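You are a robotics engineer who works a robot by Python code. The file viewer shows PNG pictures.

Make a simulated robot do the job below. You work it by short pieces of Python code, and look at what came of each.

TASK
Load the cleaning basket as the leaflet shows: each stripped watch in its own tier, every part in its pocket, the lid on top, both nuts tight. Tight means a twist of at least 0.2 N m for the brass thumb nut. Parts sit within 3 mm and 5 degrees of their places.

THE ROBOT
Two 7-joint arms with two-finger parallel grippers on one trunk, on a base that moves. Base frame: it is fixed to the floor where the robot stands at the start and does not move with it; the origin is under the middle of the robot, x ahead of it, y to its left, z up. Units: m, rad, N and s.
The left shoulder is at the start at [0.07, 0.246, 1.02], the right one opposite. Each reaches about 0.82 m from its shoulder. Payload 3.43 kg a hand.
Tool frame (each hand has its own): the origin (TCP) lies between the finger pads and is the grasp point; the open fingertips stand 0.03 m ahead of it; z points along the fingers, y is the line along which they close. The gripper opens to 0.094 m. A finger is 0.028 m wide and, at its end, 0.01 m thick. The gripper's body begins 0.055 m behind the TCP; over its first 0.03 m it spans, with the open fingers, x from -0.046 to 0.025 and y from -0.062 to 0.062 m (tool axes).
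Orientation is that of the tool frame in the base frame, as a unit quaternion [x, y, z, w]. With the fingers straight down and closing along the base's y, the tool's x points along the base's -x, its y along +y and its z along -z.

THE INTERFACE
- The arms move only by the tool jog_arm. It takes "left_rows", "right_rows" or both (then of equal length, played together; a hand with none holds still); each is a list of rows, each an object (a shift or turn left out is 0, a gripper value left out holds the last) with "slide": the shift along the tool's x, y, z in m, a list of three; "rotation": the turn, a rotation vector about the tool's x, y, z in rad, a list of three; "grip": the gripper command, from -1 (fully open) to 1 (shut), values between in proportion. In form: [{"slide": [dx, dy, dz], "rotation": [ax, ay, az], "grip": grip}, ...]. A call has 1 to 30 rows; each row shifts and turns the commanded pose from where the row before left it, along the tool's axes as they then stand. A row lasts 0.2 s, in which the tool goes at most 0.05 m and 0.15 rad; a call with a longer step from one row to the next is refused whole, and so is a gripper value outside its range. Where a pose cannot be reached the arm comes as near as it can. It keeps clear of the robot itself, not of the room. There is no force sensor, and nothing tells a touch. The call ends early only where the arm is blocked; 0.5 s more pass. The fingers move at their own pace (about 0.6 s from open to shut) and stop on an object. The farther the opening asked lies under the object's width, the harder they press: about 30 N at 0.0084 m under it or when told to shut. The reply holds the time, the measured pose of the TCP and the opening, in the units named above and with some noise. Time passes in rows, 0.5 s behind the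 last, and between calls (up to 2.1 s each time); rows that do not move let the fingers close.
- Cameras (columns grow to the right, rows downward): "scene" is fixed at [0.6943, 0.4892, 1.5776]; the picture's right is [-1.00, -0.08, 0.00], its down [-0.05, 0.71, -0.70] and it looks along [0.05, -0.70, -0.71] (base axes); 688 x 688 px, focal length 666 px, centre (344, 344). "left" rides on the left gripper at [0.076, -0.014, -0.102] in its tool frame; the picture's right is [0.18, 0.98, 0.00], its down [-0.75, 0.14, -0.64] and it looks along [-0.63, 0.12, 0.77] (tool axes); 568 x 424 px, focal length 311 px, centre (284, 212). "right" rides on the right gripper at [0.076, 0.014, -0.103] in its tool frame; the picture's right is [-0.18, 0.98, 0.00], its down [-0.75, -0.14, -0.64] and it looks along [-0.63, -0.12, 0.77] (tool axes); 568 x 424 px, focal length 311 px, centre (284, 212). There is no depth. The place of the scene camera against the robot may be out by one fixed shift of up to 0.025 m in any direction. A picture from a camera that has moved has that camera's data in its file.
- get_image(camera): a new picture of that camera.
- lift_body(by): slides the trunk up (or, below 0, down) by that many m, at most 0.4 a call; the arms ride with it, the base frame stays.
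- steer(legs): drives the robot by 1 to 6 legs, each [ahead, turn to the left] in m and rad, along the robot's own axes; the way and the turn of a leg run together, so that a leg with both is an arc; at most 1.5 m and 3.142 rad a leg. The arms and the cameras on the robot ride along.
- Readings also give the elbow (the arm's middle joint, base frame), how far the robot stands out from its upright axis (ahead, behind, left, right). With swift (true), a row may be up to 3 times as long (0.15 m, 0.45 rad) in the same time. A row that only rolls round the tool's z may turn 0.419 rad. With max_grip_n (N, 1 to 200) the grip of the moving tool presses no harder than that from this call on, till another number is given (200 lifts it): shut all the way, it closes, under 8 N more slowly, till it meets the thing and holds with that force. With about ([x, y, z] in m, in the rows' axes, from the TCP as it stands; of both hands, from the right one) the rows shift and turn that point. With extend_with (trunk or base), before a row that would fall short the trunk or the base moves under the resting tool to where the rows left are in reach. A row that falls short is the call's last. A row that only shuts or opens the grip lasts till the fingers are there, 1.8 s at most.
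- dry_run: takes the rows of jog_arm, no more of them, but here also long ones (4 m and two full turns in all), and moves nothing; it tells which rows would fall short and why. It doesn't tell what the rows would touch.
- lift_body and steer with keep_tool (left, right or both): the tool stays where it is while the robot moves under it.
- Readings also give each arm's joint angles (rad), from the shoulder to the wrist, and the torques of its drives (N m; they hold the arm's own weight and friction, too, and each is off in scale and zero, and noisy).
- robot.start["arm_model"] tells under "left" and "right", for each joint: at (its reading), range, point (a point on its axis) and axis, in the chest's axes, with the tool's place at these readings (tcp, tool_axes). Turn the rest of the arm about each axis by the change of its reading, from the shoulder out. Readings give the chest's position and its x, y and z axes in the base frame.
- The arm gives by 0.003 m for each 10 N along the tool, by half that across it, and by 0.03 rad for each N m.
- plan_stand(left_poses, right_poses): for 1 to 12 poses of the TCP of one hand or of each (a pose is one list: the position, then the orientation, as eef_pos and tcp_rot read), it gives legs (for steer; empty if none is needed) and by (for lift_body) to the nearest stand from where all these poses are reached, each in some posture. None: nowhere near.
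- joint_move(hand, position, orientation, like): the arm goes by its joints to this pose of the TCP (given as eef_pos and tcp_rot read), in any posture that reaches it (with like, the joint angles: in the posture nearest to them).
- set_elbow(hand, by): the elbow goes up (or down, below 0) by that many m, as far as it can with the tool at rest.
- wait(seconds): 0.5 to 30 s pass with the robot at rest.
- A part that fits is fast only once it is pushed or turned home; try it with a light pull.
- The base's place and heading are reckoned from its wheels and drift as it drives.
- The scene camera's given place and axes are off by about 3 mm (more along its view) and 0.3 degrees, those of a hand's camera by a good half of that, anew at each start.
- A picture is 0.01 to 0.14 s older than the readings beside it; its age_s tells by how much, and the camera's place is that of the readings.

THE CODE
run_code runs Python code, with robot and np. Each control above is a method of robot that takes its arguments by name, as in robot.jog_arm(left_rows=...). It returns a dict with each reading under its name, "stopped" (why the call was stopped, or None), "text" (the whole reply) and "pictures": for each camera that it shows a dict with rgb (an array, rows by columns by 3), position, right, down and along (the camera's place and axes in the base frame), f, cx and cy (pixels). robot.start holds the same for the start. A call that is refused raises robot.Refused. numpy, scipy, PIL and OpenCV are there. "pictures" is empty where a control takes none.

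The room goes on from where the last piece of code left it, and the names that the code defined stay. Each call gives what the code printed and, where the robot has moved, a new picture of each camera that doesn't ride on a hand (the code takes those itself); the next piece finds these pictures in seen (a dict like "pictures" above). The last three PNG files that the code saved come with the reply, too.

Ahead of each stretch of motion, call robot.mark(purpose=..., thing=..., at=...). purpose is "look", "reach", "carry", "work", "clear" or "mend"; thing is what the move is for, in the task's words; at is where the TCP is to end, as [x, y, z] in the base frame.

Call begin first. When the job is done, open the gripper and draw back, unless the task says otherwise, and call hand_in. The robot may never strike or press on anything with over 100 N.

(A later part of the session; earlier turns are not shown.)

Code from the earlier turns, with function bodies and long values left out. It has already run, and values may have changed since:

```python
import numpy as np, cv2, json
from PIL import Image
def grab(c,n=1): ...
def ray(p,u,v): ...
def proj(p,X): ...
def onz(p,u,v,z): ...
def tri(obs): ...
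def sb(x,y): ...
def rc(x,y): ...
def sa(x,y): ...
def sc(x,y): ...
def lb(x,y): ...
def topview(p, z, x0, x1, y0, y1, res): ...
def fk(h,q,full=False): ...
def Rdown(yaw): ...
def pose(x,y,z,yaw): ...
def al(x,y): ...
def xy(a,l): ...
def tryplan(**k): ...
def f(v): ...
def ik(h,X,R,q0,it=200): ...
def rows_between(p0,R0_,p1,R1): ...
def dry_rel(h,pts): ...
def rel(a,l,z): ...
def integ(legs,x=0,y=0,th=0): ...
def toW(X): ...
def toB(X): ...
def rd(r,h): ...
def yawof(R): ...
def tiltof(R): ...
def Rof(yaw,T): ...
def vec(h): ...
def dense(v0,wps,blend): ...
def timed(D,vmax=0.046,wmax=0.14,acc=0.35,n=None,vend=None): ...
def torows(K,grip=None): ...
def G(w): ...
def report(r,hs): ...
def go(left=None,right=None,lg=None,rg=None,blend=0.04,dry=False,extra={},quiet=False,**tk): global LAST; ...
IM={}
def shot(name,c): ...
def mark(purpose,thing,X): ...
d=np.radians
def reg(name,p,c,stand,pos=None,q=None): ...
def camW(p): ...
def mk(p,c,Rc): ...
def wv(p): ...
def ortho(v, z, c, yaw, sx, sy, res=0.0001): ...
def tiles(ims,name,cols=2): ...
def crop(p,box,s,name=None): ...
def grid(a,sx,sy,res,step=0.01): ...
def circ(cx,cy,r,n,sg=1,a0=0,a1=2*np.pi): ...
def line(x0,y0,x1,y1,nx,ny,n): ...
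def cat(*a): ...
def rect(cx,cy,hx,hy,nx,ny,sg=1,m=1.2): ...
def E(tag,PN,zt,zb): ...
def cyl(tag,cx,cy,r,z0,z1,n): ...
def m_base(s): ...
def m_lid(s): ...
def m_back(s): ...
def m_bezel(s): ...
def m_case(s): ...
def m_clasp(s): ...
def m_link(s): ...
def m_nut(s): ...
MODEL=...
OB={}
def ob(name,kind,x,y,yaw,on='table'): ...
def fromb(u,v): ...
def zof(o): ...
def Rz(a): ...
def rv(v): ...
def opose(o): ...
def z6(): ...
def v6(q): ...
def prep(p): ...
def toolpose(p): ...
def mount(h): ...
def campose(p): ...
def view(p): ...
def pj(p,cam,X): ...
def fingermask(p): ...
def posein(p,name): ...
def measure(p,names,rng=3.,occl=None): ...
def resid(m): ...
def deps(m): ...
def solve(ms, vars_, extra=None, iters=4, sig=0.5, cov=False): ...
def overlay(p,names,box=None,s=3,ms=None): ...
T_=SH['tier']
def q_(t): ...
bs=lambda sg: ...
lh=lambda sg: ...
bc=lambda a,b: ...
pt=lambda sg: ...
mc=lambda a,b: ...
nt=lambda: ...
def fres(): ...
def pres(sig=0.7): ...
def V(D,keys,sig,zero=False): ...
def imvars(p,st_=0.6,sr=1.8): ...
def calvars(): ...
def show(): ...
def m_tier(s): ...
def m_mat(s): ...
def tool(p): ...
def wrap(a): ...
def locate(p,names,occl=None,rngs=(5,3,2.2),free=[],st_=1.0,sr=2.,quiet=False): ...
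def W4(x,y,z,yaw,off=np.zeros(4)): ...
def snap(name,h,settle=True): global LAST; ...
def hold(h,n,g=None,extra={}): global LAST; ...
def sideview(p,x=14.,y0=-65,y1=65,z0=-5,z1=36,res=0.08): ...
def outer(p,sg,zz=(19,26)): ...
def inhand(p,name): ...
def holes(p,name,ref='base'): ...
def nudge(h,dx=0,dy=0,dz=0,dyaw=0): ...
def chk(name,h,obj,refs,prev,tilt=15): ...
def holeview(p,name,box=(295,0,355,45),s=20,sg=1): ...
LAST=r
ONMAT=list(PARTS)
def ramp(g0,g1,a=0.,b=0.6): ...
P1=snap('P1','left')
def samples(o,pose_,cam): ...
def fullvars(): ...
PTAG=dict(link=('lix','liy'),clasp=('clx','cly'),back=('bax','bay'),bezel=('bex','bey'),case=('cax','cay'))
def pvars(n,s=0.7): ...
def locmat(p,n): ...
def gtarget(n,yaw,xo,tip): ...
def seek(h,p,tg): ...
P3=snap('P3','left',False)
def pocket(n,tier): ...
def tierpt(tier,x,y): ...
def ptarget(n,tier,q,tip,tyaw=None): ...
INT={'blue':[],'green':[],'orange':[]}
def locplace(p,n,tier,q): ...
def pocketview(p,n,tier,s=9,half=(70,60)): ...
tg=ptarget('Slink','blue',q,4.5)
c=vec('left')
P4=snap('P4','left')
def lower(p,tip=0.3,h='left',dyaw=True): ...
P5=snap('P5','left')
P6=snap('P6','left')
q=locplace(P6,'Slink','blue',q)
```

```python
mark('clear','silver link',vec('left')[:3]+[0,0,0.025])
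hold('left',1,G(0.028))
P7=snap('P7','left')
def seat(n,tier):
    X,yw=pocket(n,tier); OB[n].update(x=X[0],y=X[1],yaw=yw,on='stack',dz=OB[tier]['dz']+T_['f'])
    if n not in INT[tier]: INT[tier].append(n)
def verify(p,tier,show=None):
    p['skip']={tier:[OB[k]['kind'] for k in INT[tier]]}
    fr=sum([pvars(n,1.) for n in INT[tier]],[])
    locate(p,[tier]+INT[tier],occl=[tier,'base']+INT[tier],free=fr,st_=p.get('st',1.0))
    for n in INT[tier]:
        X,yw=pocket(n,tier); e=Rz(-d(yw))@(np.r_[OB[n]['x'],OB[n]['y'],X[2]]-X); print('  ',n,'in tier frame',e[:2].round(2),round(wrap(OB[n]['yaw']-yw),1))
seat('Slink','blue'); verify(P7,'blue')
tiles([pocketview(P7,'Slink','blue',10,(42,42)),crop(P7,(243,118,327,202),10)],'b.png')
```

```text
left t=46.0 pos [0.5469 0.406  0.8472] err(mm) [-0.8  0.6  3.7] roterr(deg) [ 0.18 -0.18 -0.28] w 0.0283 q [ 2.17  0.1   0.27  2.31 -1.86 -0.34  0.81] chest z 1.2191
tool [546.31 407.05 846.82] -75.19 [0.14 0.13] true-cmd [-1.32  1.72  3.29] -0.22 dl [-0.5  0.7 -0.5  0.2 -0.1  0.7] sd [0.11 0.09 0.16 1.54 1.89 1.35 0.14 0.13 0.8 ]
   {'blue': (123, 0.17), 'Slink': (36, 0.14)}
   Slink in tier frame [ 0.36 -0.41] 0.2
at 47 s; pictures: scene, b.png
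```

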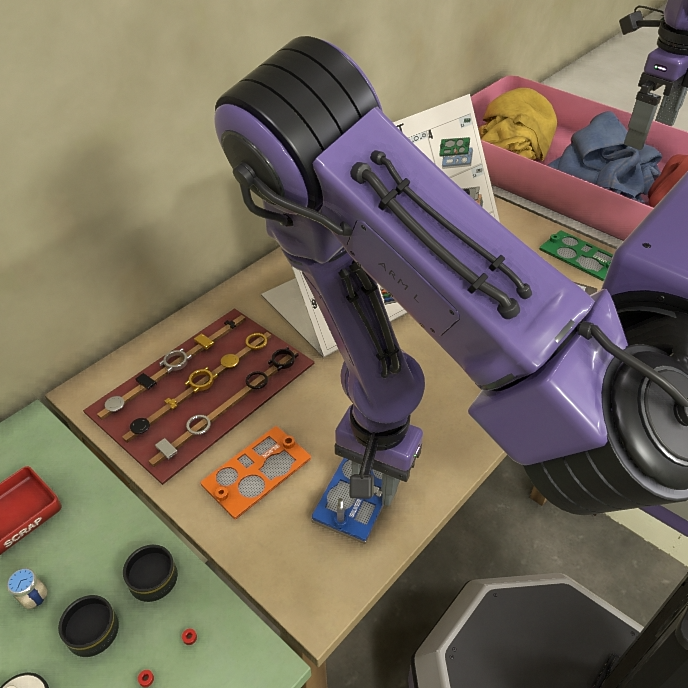

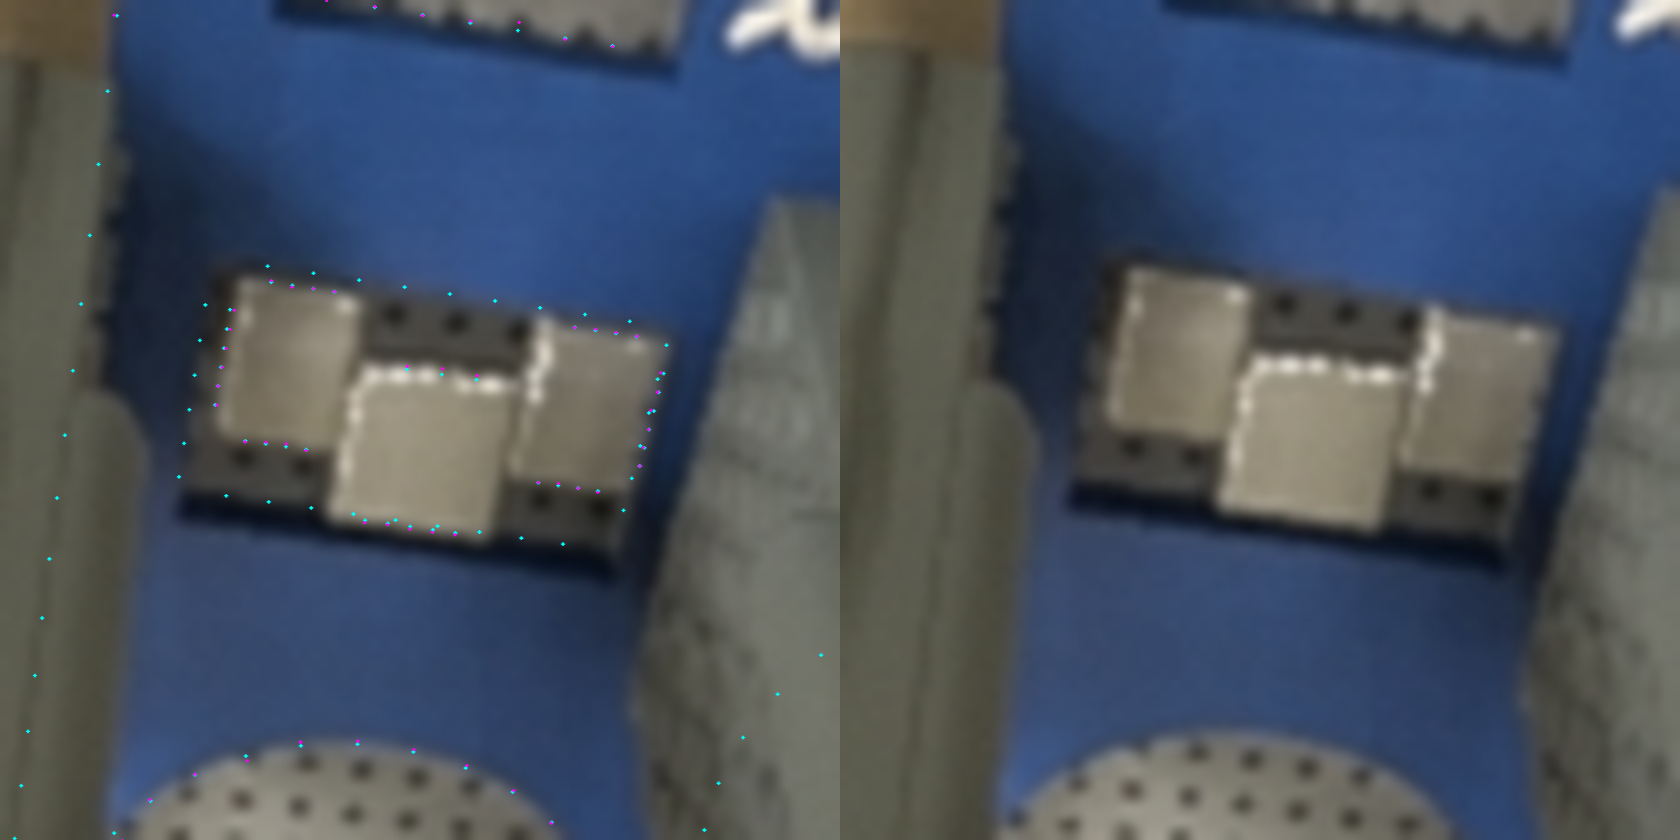

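```python
def m_link(s):
    hx,hy,a,m=s['hx'],s['hy'],s['a'],s['m']
    o=cat(*[line(hx,b*(m+1.2),hx,b*(hy-1.2),1,0,4) for b in(-1,1)],*[line(-hx+a,b*(m+1.2),-hx+a,b*(hy-1.2),-1,0,4) for b in(-1,1)],*[line(-hx+a+1.2,b*hy,hx-1.2,b*hy,0,b,6) for b in(-1,1)],line(-hx,-m+1.2,-hx,m-1.2,-1,0,5),line(hx-a,-m+1.5,hx-a,m-1.5,1,0,3),
          *[line(-hx+.8,b*m,-hx+a-1,b*m,0,b,3) for b in(-1,1)],*[line(hx-a+1,b*(m+.2),hx-.8,b*(m+.2),0,-b,3) for b in(-1,1)])
    return [E('out',o,s['h'],s['b'])],[('*',rect(0,0,hx,hy,2,2,1,-4)[0],0,s['h'])]
MODEL['link']=m_link
NAME=dict(S='silver',G='gold',K='black')
def nm(n): return NAME[n[0]]+' '+dict(back='case back').get(n[1:],n[1:])
o=OB['Sclasp']; tg=gtarget('Sclasp',o['yaw'],0,11); mark('reach','silver clasp',(tg[:3]-[0,0,8])/1000)
c=vec('left'); v=tierpt('blue',0,-70)
go(left=[[c[0],c[1],0.875],W4(v[0],v[1],878,-62),W4(tg[0],tg[1],878,tg[3]),W4(*tg)],blend=[0.03,0.05,0.05],vend=0.12)
P8=snap('P8','left'); locmat(P8,'Sclasp')
Image.fromarray(overlay(P8,['mat']+ONMAT,(0,0,568,290),2.8,P8['ms'])).save('a.png'); tiles([crop(P8,(235,80,335,200),8),crop(P1,(410,230,500,290),9)],'b.png')
```

```text
16 rows
left t=50.1 pos [0.8102 0.5393 0.8545] err(mm) [-1.  -0.8  0.7] roterr(deg) [ 0.11  0.03 -0.42] w 0.0279 q [ 1.88  0.4   0.32  1.27 -0.44 -0.86  0.39] chest z 1.2193
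tool [809.66 540.64 854.51] -4.6 [0.02 0.15] true-cmd [-1.5   0.52  0.72] -0.31 dl [-0.5  0.6 -0.1  0.4 -0.5  0.8] sd [0.11 0.1  0.19 1.24 1.63 0.84 0.15 0.12 0.54]
   {'mat': (87, 0.21), 'Sbezel': (76, 0.25), 'Sclasp': (47, 0.16), 'Gback': (5, 0.31), 'Gcase': (57, 0.16), 'Glink': (23, 0.09), 'Kback': (30, 0.28)}
   Sclasp 811.38 540.1 -4.3
at 51 s; pictures: scene, a.png, b.png
```

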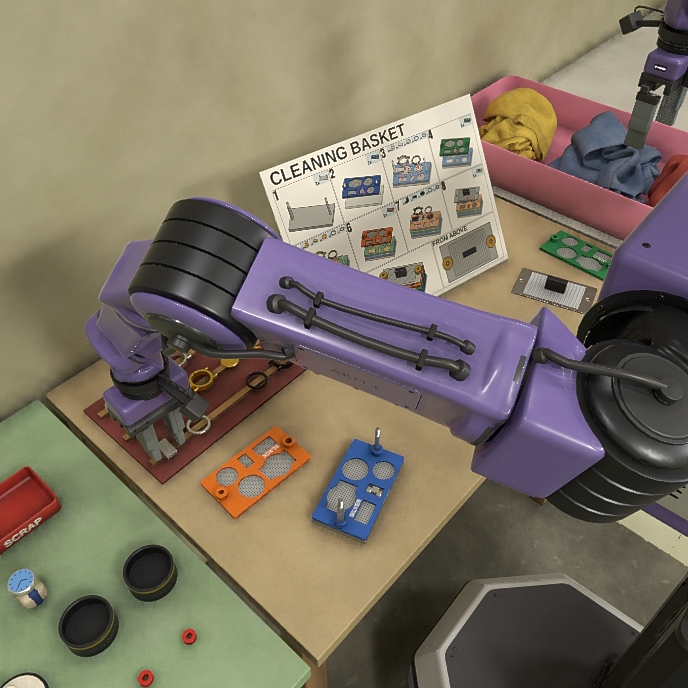

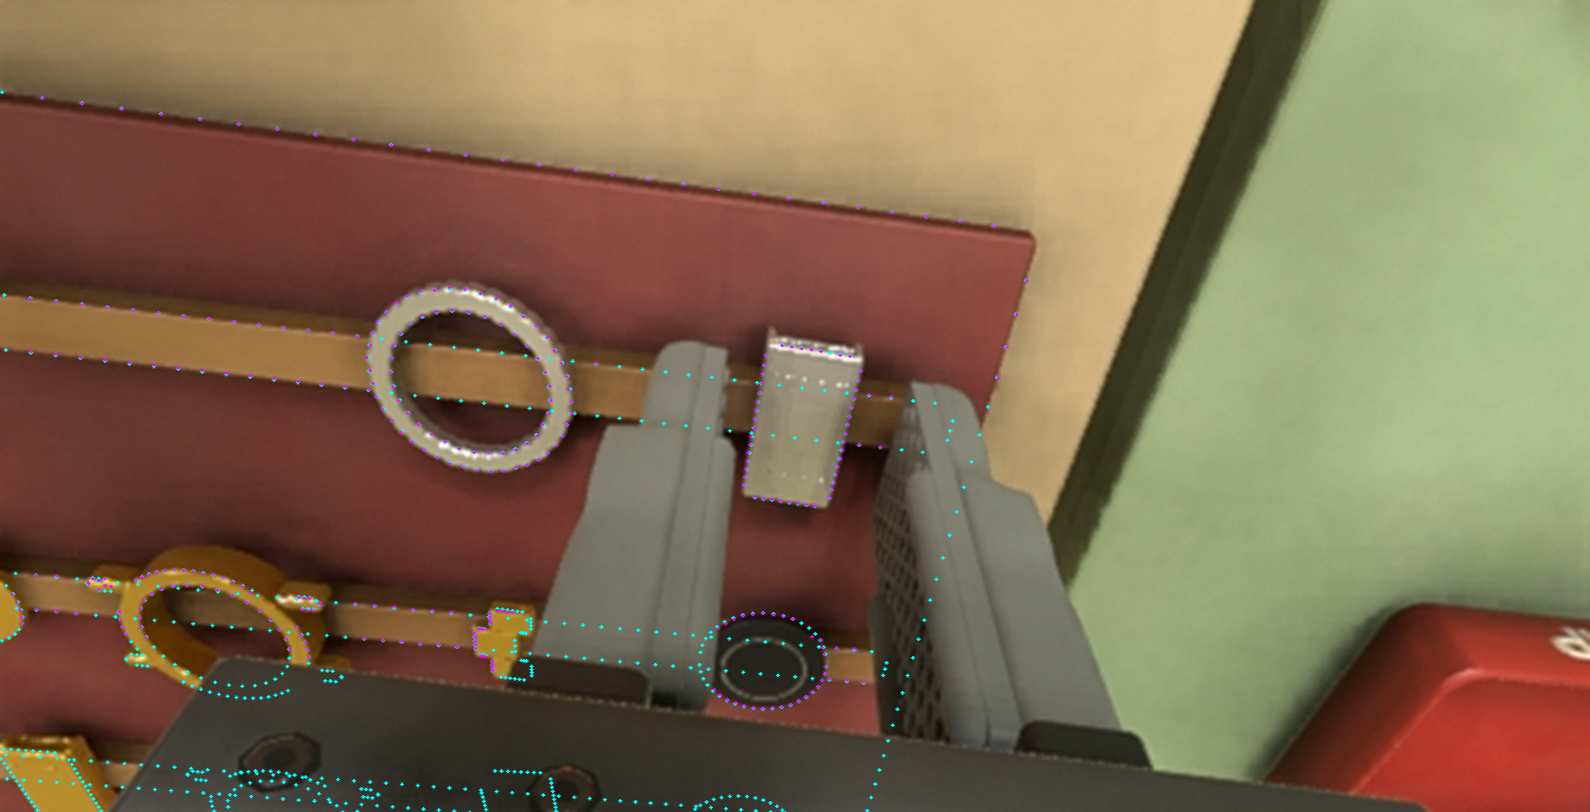

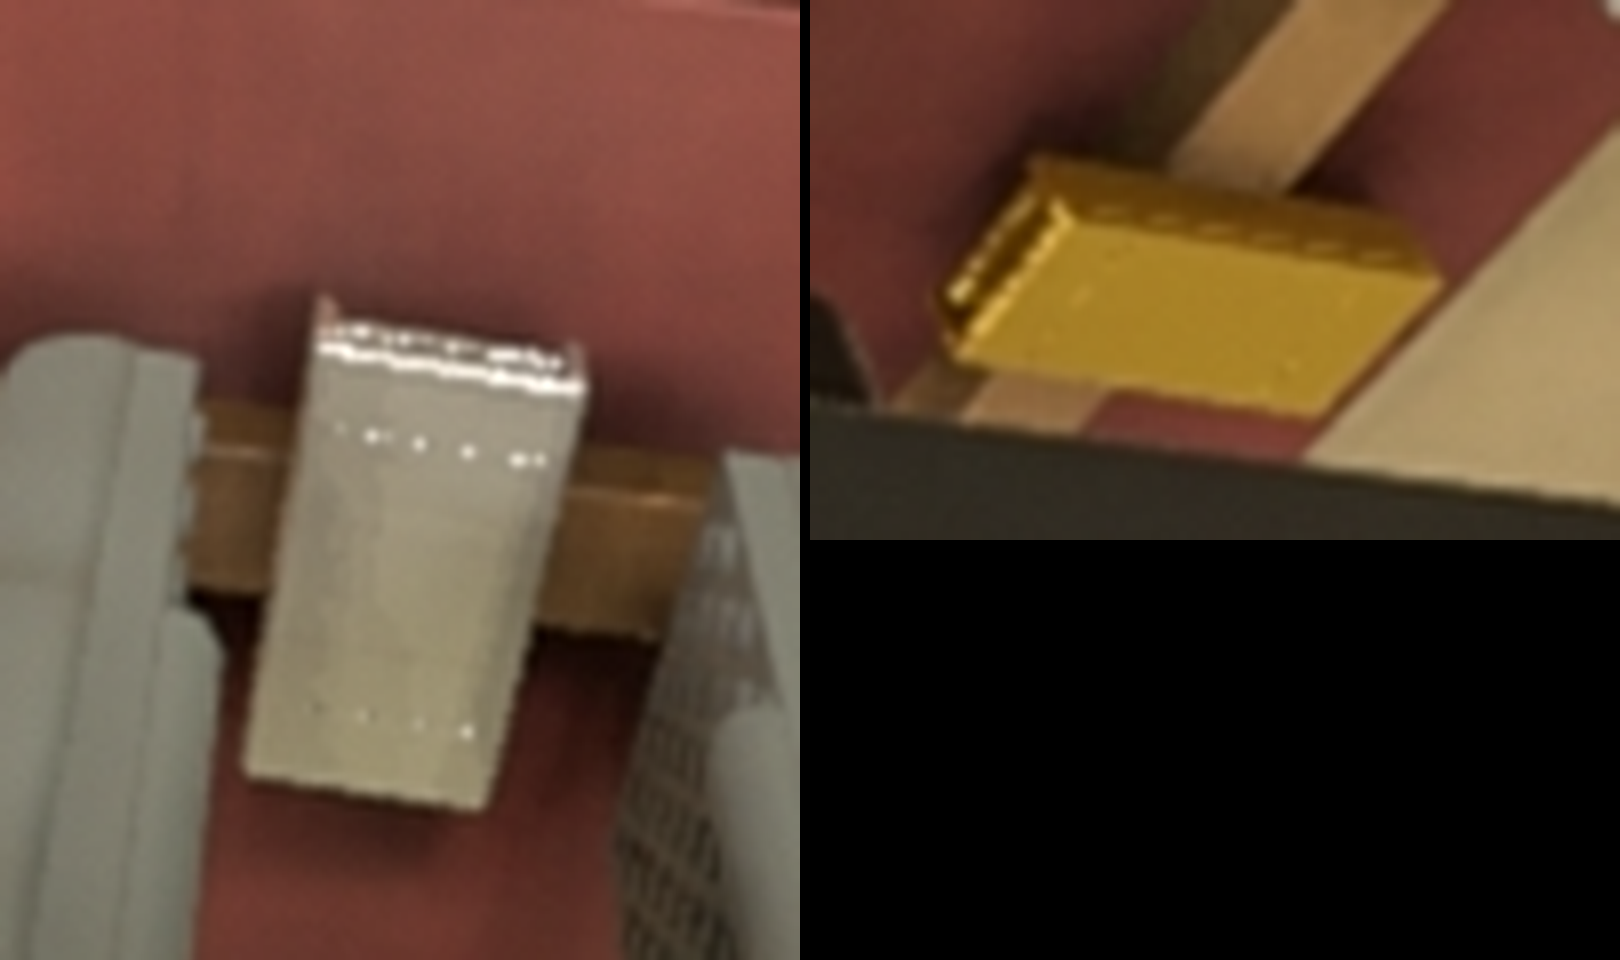

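```python
PAR=dict(link=dict(xo=1.,tip=1.2,w=20,rel=1.4),clasp=dict(xo=-2.,tip=2.8,w=16,rel=1.6),back=dict(xo=4.,tip=0.7,w=28.4,rel=1.4),bezel=dict(xo=0.,tip=1.2,w=34,rel=1.5),case=dict(xo=0.,tip=5.0,w=36,rel=4.4))
CNT=[100]
def sn(h='left',settle=True):
    CNT[0]+=1; return snap(f'I{CNT[0]}',h,settle)
def pyaw(n):
    o=OB[n]; k=o['kind']
    return o['yaw'] if k=='clasp' else (o['yaw']-180 if k in('link','case') else OB['mat']['yaw']-180)
def grasp(n,p):
    pr=PAR[OB[n]['kind']]; tg=gtarget(n,pyaw(n),pr['xo'],pr['tip'])
    go(left=[seek('left',p,tg)],acc=0.08)
    hold('left',1,1.,dict(max_grip_n=12))
    p=sn(settle=False)
    if 'st' in GLO: p['st']=GLO['st']
    locmat(p,n); q=inhand(p,n); print('   inhand',{k:round(float(v),2) for k,v in q.items()})
    if OB[n]['kind'] in('link','clasp'): q['yaw']=round(q['yaw']/180)*180.+0.
    q['y']=0.; return p,q
GLO={}
def carry(n,tier,q,off=np.zeros(4),lift=True):
    k=OB[n]['kind']; pr=PAR[k]; rnd=k in('back','bezel')
    tg=ptarget(n,tier,q,pr['rel']+4.5,OB[tier]['yaw']-180 if rnd else None); mark('carry',nm(n),(tg[:3]-[0,0,4.5])/1000)
    c=vec('left'); zt=max(878,tg[2]+20); kx=T_[PTAG[k][0]]; v=tierpt(tier,np.clip(kx,-22,22),-62)
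    f=0.8; yv=np.degrees(c[3])*(1-f)+tg[3]*f
    wps=([[c[0],c[1],0.878]] if lift else [])+[W4(v[0],v[1],zt,yv,off),W4(tg[0],tg[1],zt,tg[3],off),W4(*tg,off)]
    go(left=wps,blend=[0.04,0.05,0.025][-len(wps)+1:],vend=0.12)
def locplace(p,n,tier,q):
    p['held']={n:dict(q)}; q2=p['held'][n]
    fr=[(q2,'x',q['x'],0.8),(q2,'y',0.,0.4)]+([] if OB[n]['kind'] in('back','bezel') else [(q2,'yaw',q['yaw'],0.8)])
    p['skip']={tier:[OB[k]['kind'] for k in INT[tier]]}
    locate(p,[tier,n],occl=[tier,n,'base']+INT[tier],free=fr,st_=p.get('st',1.5))
    t,R=posein(p,n); X,yw=pocket(n,tier); e=t-X; ey=wrap(np.degrees(np.arctan2(R[1,0],R[0,0]))-yw); ey=(ey+90)%180-90
    if OB[n]['kind'] in('back','bezel'): ey=0.
    tt=tool(p)[0]; p['e']=np.r_[e[:2],tt[2]-30-X[2],ey]
    print('   inhand',{k:round(float(v),2) for k,v in q2.items() if k in('x','y','z','yaw')},'part-pocket',e.round(2),'yaw',round(ey,2),'tips over tier',round(tt[2]-30-X[2],2)); return q2
n='Sclasp'; pg,q=grasp(n,P8)
assert abs(LAST['left_width']*1000-PAR['clasp']['w'])<1.5
ONMAT.remove(n); carry(n,'blue',q)
p=sn(); q=locplace(p,n,'blue',q)
tiles([overlay(pg,[n],(220,80,360,210),6,pg['ms']),pocketview(p,n,'blue',6,(70,65))],'a.png')
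```

```text
4 rows
left t=51.6 pos [0.8145 0.5391 0.846 ] err(mm) [-0.3 -0.3  1.1] roterr(deg) [ 0.11  0.03 -0.11] w 0.0279 q [ 1.85  0.39  0.33  1.23 -0.43 -0.86  0.39] chest z 1.2193
left t=52.5 pos [0.8144 0.5398 0.8458] err(mm) [-0.5  0.4  0.9] roterr(deg) [ 0.08  0.14 -0.21] w 0.0158 q [ 1.85  0.39  0.33  1.23 -0.43 -0.86  0.38] chest z 1.2193
tool [814.49 540.12 845.97] -4.08 [-0.08  0.12] true-cmd [-0.38  0.7   1.11] -0.09 dl [-0.2 -0.2 -0.4 -0.   0.1  0.8] sd [0.1  0.09 0.18 1.45 1.62 0.89 0.16 0.7  1.47]
   {'mat': (83, 0.23), 'Sbezel': (76, 0.25), 'Sclasp': (12, 0.11), 'Gcase': (50, 0.17), 'Glink': (38, 0.21), 'Kback': (6, 0.23)}
   Sclasp 811.63 540.08 -3.9
   inhand {'x': 2.8, 'y': -0.31, 'z': 33.19, 'yaw': -179.78, 'rx': 0.0, 'ry': 0.0}
15 rows
left t=56.1 pos [0.5393 0.4389 0.8531] err(mm) [0.8 2.  1.1] roterr(deg) [ 0.11 -0.04 -0.32] w 0.0158 q [ 2.21  0.2   0.19  2.36 -1.94 -0.35  0.79] chest z 1.2195
tool [539.7  438.32 853.48] -74.57 [0.09 0.15] true-cmd [1.21 1.46 1.5 ] -0.22 dl [ 0.1 -0.3 -0.4  0.   0.   0.7] sd [0.15 0.12 0.27 1.85 1.96 1.51 0.17 0.37 0.76]
   {'blue': (79, 0.15), 'Sclasp': (13, 0.24)}
   inhand {'x': 2.91, 'y': -0.07, 'z': 33.19, 'yaw': -179.9} part-pocket [1.17 1.64 4.42] yaw -0.11 tips over tier 7.6
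at 57 s; pictures: scene, a.png
```

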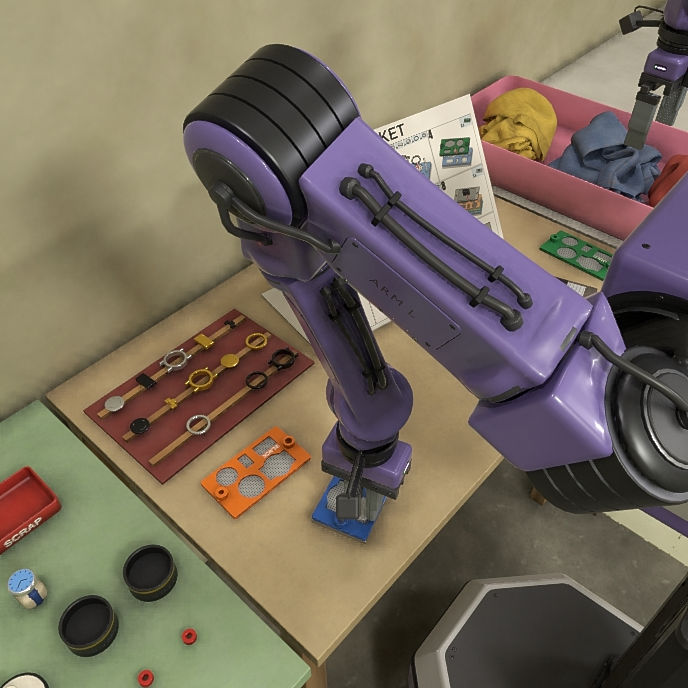

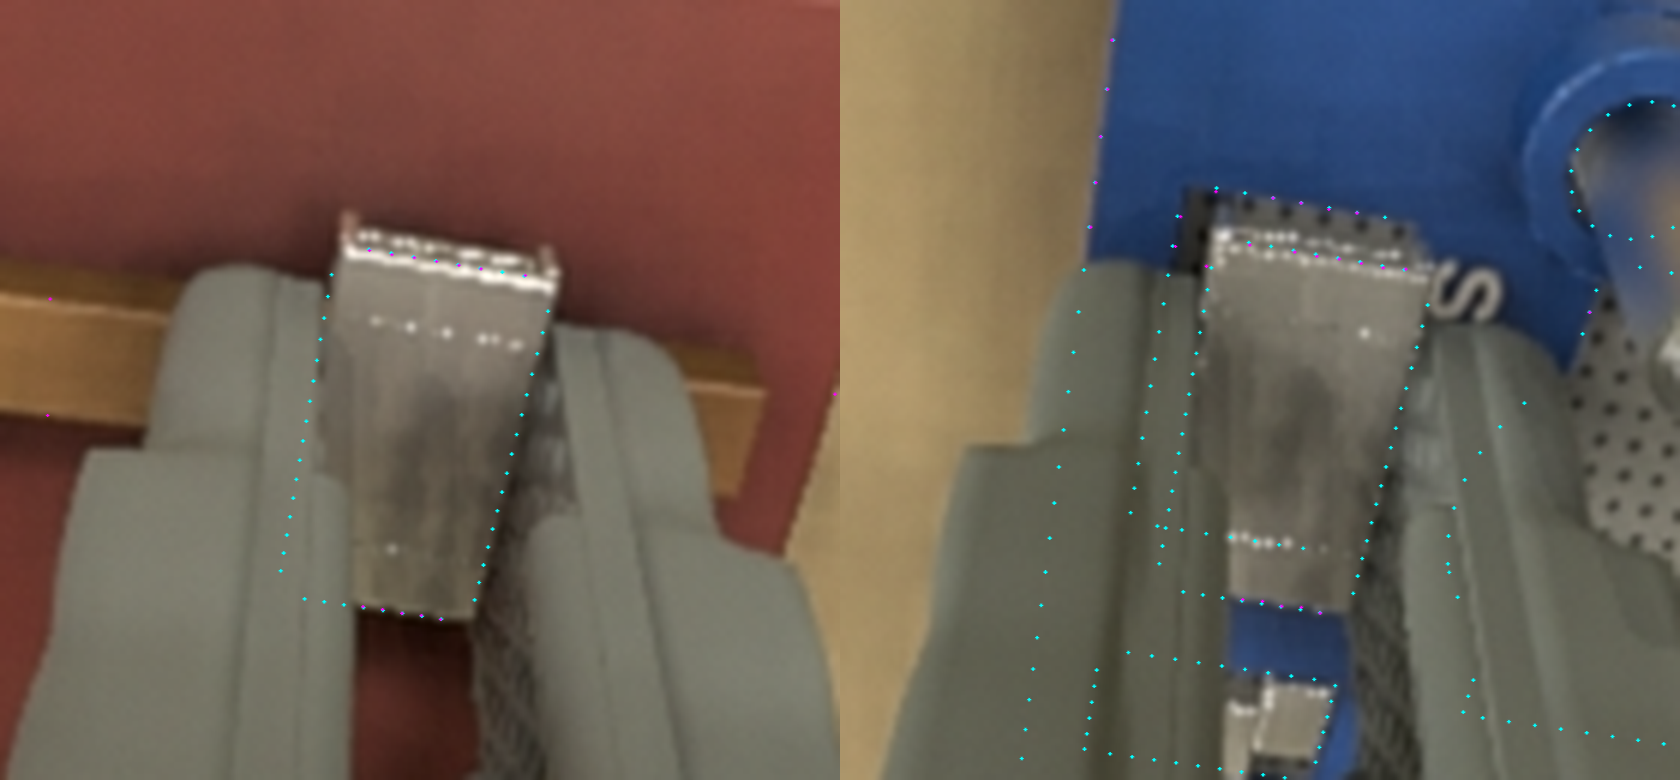

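```python
lower(p,PAR['clasp']['rel'])
p=sn(); q=locplace(p,n,'blue',q)
Image.fromarray(pocketview(p,n,'blue',8,(70,65))).save('a.png')
```

```text
4 rows
left t=57.5 pos [0.5361 0.4365 0.85  ] err(mm) [-1.3  1.3  4. ] roterr(deg) [ 0.32 -0.11 -0.24] w 0.0158 q [ 2.19  0.22  0.2   2.36 -1.96 -0.39  0.82] chest z 1.2197
tool [536.78 437.36 849.51] -74.48 [0.15 0.24] true-cmd [-0.53  2.14  3.53] -0.24 dl [ 0.6  0.5 -0.1  0.2 -0.   0.4] sd [0.17 0.12 0.28 1.88 1.96 1.62 0.15 0.4  0.77]
   {'blue': (61, 0.12), 'Sclasp': (12, 0.28)}
   inhand {'x': 2.87, 'y': 0.0, 'z': 33.19, 'yaw': -179.82} part-pocket [-1.64  0.71  0.45] yaw 0.05 tips over tier 3.63
at 58 s; pictures: scene, a.png
```

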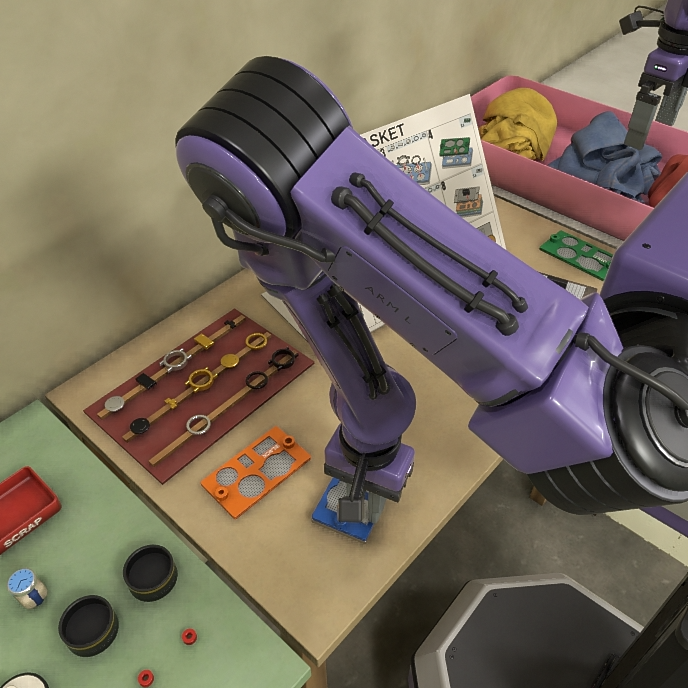

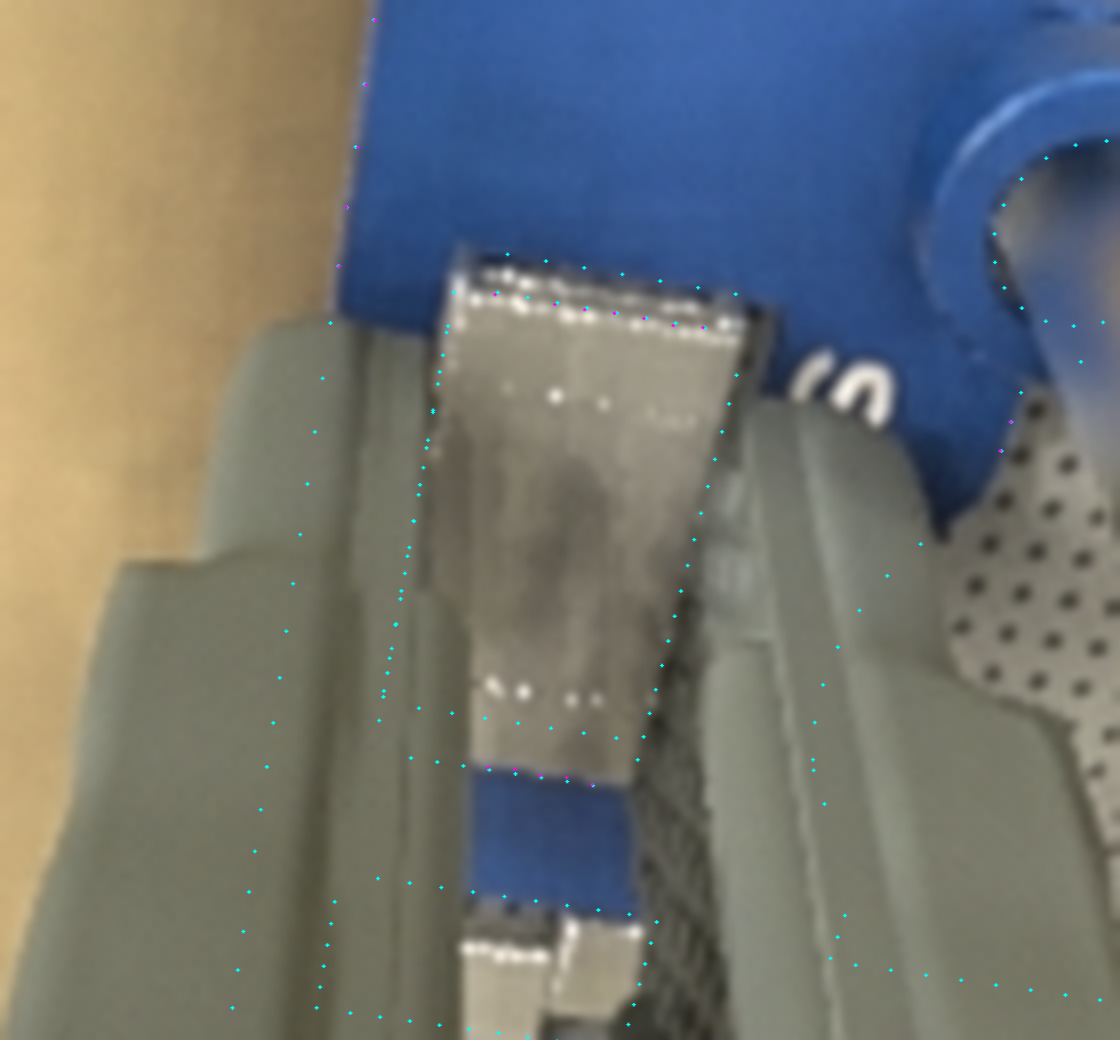

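```python
for k in IM:
    p_=IM[k]
    if p_['cam']=='left' and 'read' in p_ and 'off' in p_:
        r=p_['read']; q_j=r['left_joint angles']; X,Rr=fk('left',q_j); ch=np.array(r['chest axes']).T
        Xw=toW(np.array(r['chest position'])+ch@X)*1000
        print(k,r['time'],'off',(p_['off'][:3]*1000).round(1),'tau',r['left_joint torques'][:4],'q',np.round(q_j,3),'chz',r['chest position'][2],'fk-true',(Xw-tool(p_)[0]).round(1))
```

```text
L4 16.7 off [-3.1  1.6 -1.6] tau [13.06, 5.46, 2.8, -4.27] q [ 2.328 -0.269  0.679  1.857 -0.44  -0.667 -0.161] chz 1.1687 fk-true [ 0.7  0.3 -0.8]
L4_2 16.7 off [-3.1  1.6 -1.6] tau [13.06, 5.46, 2.8, -4.27] q [ 2.328 -0.269  0.679  1.857 -0.44  -0.667 -0.161] chz 1.1687 fk-true [ 0.7  0.3 -0.8]
L5 18.6 off [-0.   0.2 -1.1] tau [14.22, 3.4, 3.81, -3.1] q [ 2.086 -0.281  0.696  1.702 -0.695 -0.724  0.04 ] chz 1.1693 fk-true [-0.3  0.2 -0.4]
L6 19.9 off [-0.8  0.1 -0. ] tau [13.61, 3.46, 4.23, -3.45] q [ 2.056 -0.251  0.717  1.714 -0.766 -0.747  0.108] chz 1.172 fk-true [-0.   0.2  0.3]
L7 20.8 off [ 0.2 -0.2  0. ] tau [13.38, 3.8, 4.85, -3.24] q [ 2.056 -0.253  0.719  1.71  -0.764 -0.75   0.106] chz 1.172 fk-true [-0.4 -0.7  0.8]
L8 24.5 off [0.3 1.1 0.2] tau [11.15, -1.43, 2.97, -1.84] q [ 2.56   0.346  0.321  2.421 -1.004 -0.581  0.049] chz 1.171 fk-true [-0.9  0.3  0.8]
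L9 26.1 off [-0.   1.1 -0.5] tau [11.51, -1.22, 3.01, -2.29] q [ 2.545  0.325  0.321  2.416 -1.018 -0.56   0.066] chz 1.171 fk-true [-1.1  0.3  1.6]
L10 28.2 off [ 0.3  0.5 -0.5] tau [11.4, -0.73, 2.76, -1.72] q [ 2.484  0.26   0.302  2.391 -1.094 -0.475  0.108] chz 1.171 fk-true [-0.5  0.3  2.2]
L11 31.5 off [0.2 0.8 1.8] tau [9.17, -0.53, 1.86, 0.04] q [ 2.36   0.124  0.253  2.334 -1.286 -0.309  0.237] chz 1.1709 fk-true [-0.9  0.2  2.1]
L12 32.0 off [ 0.4  0.7 -0.9] tau [12.08, -0.28, 1.69, -1.23] q [ 2.353  0.115  0.25   2.33  -1.295 -0.298  0.246] chz 1.1708 fk-true [-0.5 -0.   1.2]
L13 33.9 off [0.3 0.9 0.3] tau [11.96, 0.39, 2.01, -0.96] q [ 2.358  0.117  0.25   2.332 -1.29  -0.3    0.241] chz 1.2186 fk-true [ 0.6 -0.1 -0.5]
P1 37.2 off [-0.1 -0.2 -0.1] tau [19.54, 0.03, 4.8, -3.87] q [ 1.787  0.328  0.602  1.283 -0.716 -0.97  -0.695] chz 1.2201 fk-true [-0.4  0.7 -0.6]
P2 38.3 off [0.5 1.2 0.5] tau [18.23, -0.42, 5.34, -4.08] q [ 1.77   0.335  0.611  1.272 -0.728 -0.97  -0.688] chz 1.2168 fk-true [ 1.   0.1 -0.1]
P3 39.4 off [-0.2  1.2  0. ] tau [19.61, -0.42, 4.73, -3.12] q [ 1.773  0.332  0.606  1.279 -0.737 -0.962 -0.681] chz 1.217 fk-true [ 0.9 -0.4  0. ]
P4 42.7 off [0.8 1.6 2.1] tau [12.43, 0.25, 1.57, -0.1] q [ 2.203  0.079  0.253  2.311 -1.822 -0.302  0.77 ] chz 1.2209 fk-true [-0.1 -0.2  1. ]
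P5 44.2 off [0.4 2.  2.8] tau [12.17, 0.62, 2.08, 0.21] q [ 2.175  0.094  0.262  2.302 -1.85  -0.33   0.801] chz 1.2209 fk-true [-0.3 -0.   0.9]
P6 45.4 off [-0.4  2.2  3.4] tau [10.37, -0.22, 2.32, 0.69] q [ 2.173  0.096  0.265  2.304 -1.859 -0.339  0.806] chz 1.2191 fk-true [ 0.9  1.1 -0.9]
P7 46.5 off [-1.3  1.7  3.3] tau [11.02, -0.3, 1.96, 0.37] q [ 2.171  0.096  0.267  2.306 -1.859 -0.342  0.81 ] chz 1.2191 fk-true [ 0.1  1.1 -1.1]
P8 50.6 off [-1.5  0.5  0.7] tau [18.58, -1.53, 3.41, -4.4] q [ 1.887  0.401  0.319  1.274 -0.443 -0.853  0.387] chz 1.2193 fk-true [ 1.2  1.  -0.6]
I101 52.5 off [-0.4  0.7  1.1] tau [18.38, -1.31, 3.55, -4.66] q [ 1.848  0.389  0.33   1.225 -0.429 -0.86   0.384] chz 1.2193 fk-true [ 1.8  0.9 -0.3]
I102 56.6 off [1.2 1.5 1.5] tau [11.81, -0.82, 1.09, 0.45] q [ 2.211  0.199  0.192  2.361 -1.937 -0.354  0.789] chz 1.2195 fk-true [-0.2 -1.2 -0. ]
I103 58.0 off [-0.5  2.1  3.5] tau [10.05, -0.63, 1.7, 0.75] q [ 2.187  0.218  0.202  2.36  -1.962 -0.387  0.82 ] chz 1.2195 fk-true [-0.4 -1.2 -0.3]
at 58 s; pictures: none, as the robot has not moved
```

```python
go(left=[nudge('left',1.1,-0.65,1.6)],acc=0.04)
p=sn(); q=locplace(p,n,'blue',q); print(LAST['left_joint torques'])
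Image.fromarray(pocketview(p,n,'blue',8,(70,65))).save('a.png')
```

```text
3 rows
left t=58.9 pos [0.5377 0.4359 0.8474] err(mm) [-0.7  1.3 -0.2] roterr(deg) [ 0.11 -0.04 -0.34] w 0.0158 q [ 2.19  0.21  0.2   2.36 -1.95 -0.38  0.81] chest z 1.2194
tool [538.43 436.51 849.42] -74.57 [0.07 0.15] true-cmd [0.02 1.94 1.84] -0.32 dl [ 1.   0.1  0.4 -0.1 -0.1  0.5] sd [0.15 0.12 0.26 1.86 1.96 1.56 0.16 0.4  0.78]
   {'blue': (67, 0.14), 'Sclasp': (12, 0.27)}
   inhand {'x': 2.91, 'y': -0.0, 'z': 33.19, 'yaw': -179.78} part-pocket [-0.04 -0.15  0.35] yaw 0.01 tips over tier 3.54
[11.7, -0.66, 1.76, 0.5, 0.02, 0.05, 0.02]
at 59 s; pictures: scene, a.png
```

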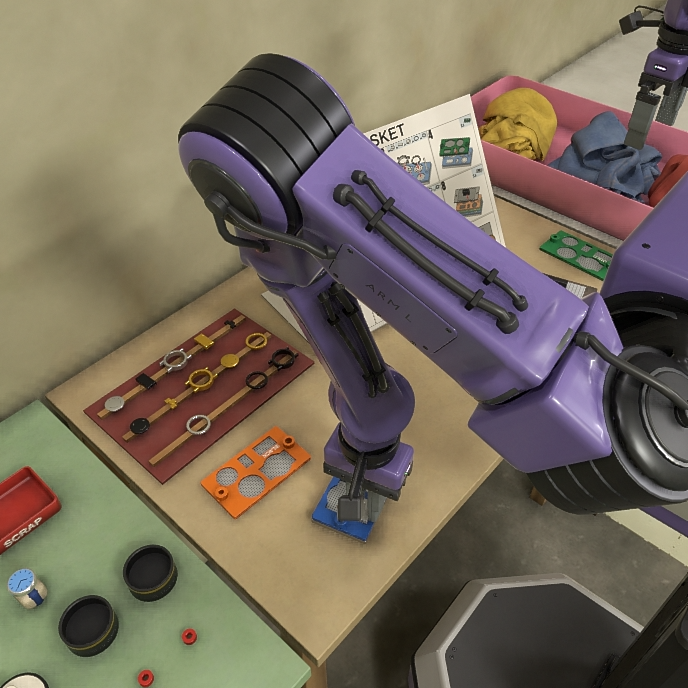

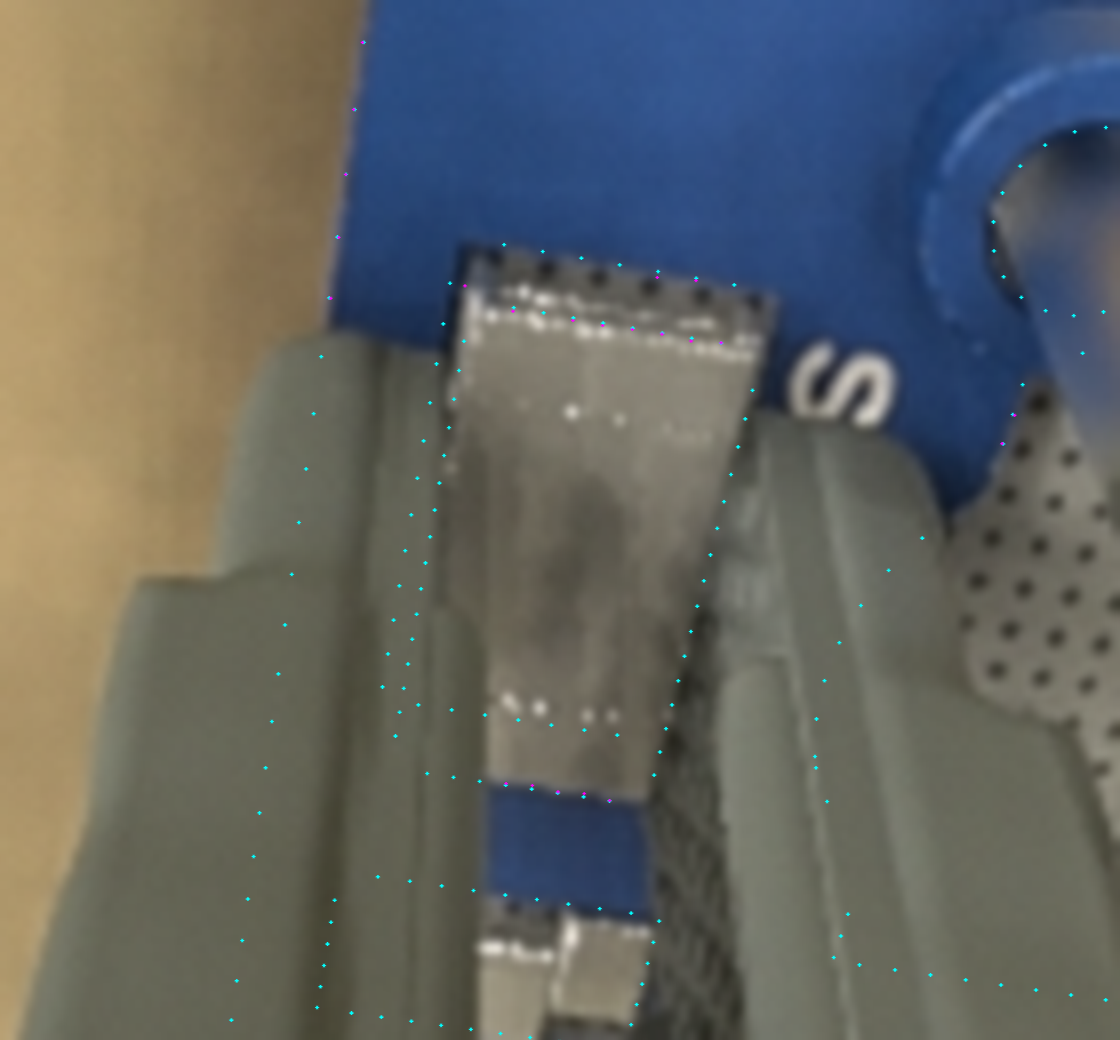

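```python
go(left=[nudge('left',0.1,0.1,-1.9)],acc=0.04)
p=sn(); q=locplace(p,n,'blue',q); print(LAST['left_joint torques'])
def release(n,tier,extra_w=6):
    mark('clear',nm(n),vec('left')[:3]+[0,0,0.025])
    hold('left',1,G((PAR[OB[n]['kind']]['w']+extra_w)/1000))
    p=sn(settle=False); p['st']=1.5
    seat(n,tier); verify(p,tier); return p
a1=pocketview(p,n,'blue',6,(70,65))
if p['e'][2]<2.4:
    p=release(n,'blue'); tiles([a1,pocketview(p,n,'blue',6,(70,65))],'a.png')
else: Image.fromarray(a1).save('a.png')
```

```text
3 rows
left t=60.0 pos [0.5385 0.436  0.8482] err(mm) [-0.   1.4  2.5] roterr(deg) [ 0.11 -0.04 -0.34] w 0.0158 q [ 2.18  0.21  0.2   2.35 -1.96 -0.38  0.81] chest z 1.2195
tool [538.5  436.49 848.37] -74.56 [0.06 0.15] true-cmd [-0.02  1.82  2.69] -0.31 dl [ 0.1  0.  -0.2 -0.1  0.1  0.5] sd [0.15 0.11 0.27 1.87 1.96 1.56 0.15 0.4  0.77]
   {'blue': (63, 0.12), 'Sclasp': (12, 0.24)}
   inhand {'x': 2.9, 'y': 0.0, 'z': 33.19, 'yaw': -179.71} part-pocket [ 0.02 -0.18 -0.69] yaw 0.08 tips over tier 2.49
[12.1, -0.52, 1.71, 0.31, 0.04, 0.02, -0.01]
at 61 s; pictures: scene, a.png
```

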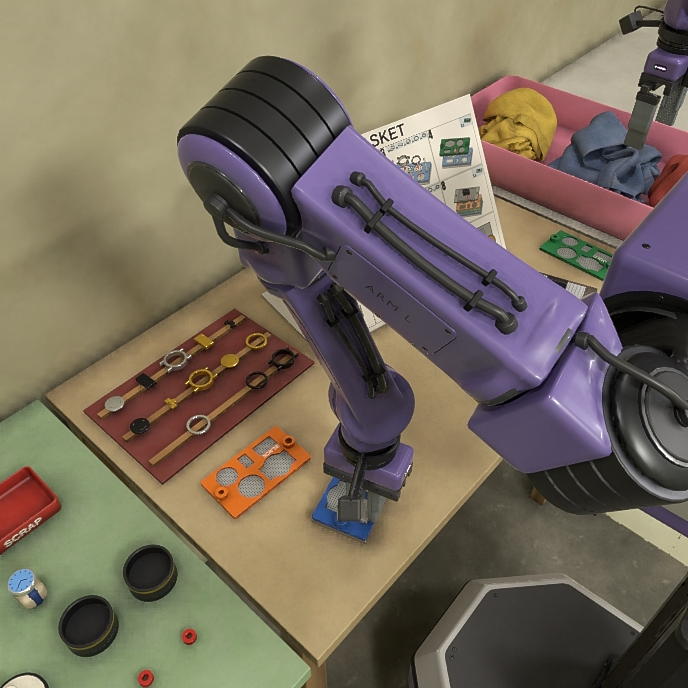

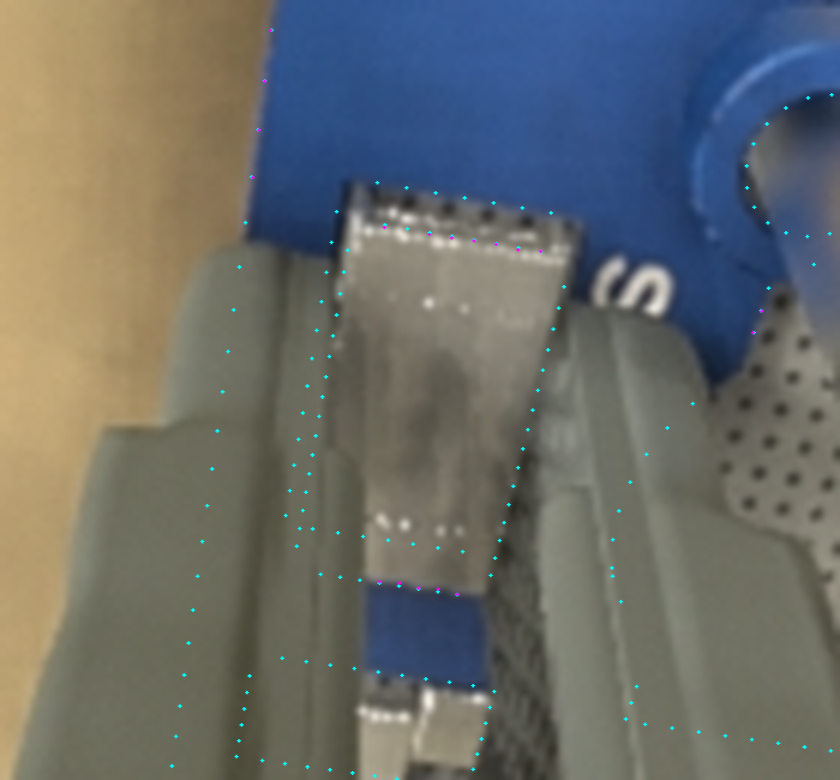

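```python
p=release(n,'blue'); a1=pocketview(p,n,'blue',6,(70,65))
def reach(n,tier,wopen=None,dz=8,off=np.zeros(4),yaw=None):
    pr=PAR[OB[n]['kind']]; tg=gtarget(n,pyaw(n) if yaw is None else yaw,pr['xo'],pr['tip']+dz); mark('reach',nm(n),(tg[:3]-[0,0,dz])/1000)
    c=vec('left'); t,R=opose(OB[tier]); lx=(R.T@(c[:3]*1000-t))[0]; v=tierpt(tier,np.clip(lx,-22,22),-62)
    zt=max(878,t[2]+T_['t']+30+26); yv=np.degrees(c[3])*.85+tg[3]*.15
    w0=LAST['left_width']; w1=(pr['w']+12)/1000
    go(left=[[c[0],c[1],zt/1000],W4(v[0],v[1],zt,yv,off),W4(tg[0],tg[1],878,tg[3],off),W4(*tg,off)],lg=(ramp(G(w0),G(w1),0.35,0.7) if abs(w1-w0)>0.003 else None),blend=[0.025,0.05,0.05],vend=0.12)
    p=sn(); locmat(p,n); return p
Image.fromarray(a1).save('a.png')
o=OB['Sclasp']; X,yw=pocket('Sclasp','blue')
if np.hypot(o['x']-X[0],o['y']-X[1])<1.3:
    n='Sbezel'; p=reach(n,'blue')
    Image.fromarray(overlay(p,['mat']+ONMAT,(0,0,568,290),2.8,p['ms'])).save('b.png')
```

```text
left t=61.1 pos [0.5386 0.4359 0.8482] err(mm) [0.1 1.2 2.5] roterr(deg) [ 0.22 -0.08  0.07] w 0.0217 q [ 2.18  0.21  0.2   2.35 -1.95 -0.38  0.82] chest z 1.2195
tool [538.65 436.36 848.17] -74.08 [0.1 0.2] true-cmd [0.14 1.69 2.49] 0.16 dl [ 0.   0.1  0.4 -0.3  0.1  0.9] sd [0.15 0.12 0.25 1.86 1.97 1.57 0.17 0.22 1.11 0.14 0.2  0.63]
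   {'blue': (62, 0.12), 'Slink': (35, 0.14), 'Sclasp': (36, 0.17)}
   Slink in tier frame [ 0.25 -0.24] 0.4
   Sclasp in tier frame [0.29 0.26] -0.2
13 rows
left t=64.1 pos [0.8085 0.4849 0.8532] err(mm) [-1.3  1.9  1.2] roterr(deg) [0.16 0.3  0.09] w 0.0458 q [ 1.88 -0.26 -0.34  1.29 -2.72  0.83  0.95] chest z 1.2233
tool [809.   484.3  854.38] -91.47 [-0.21  0.14] true-cmd [-0.77  1.22  2.39] -0.03 dl [ 0.3 -1.   1.  -0.2  0.4 -0.3] sd [0.06 0.07 0.05 1.05 0.53 0.41 0.09 0.09]
   {'mat': (110, 0.14), 'Sbezel': (76, 0.21), 'Glink': (30, 0.21), 'Kback': (38, 0.54), 'Scase': (60, 0.27), 'Kclasp': (41, 0.27), 'Sback': (7, 0.56), 'orange': (224, 0.16)}
   Sbezel 809.83 482.92 0.0
at 65 s; pictures: scene, a.png, b.png
```

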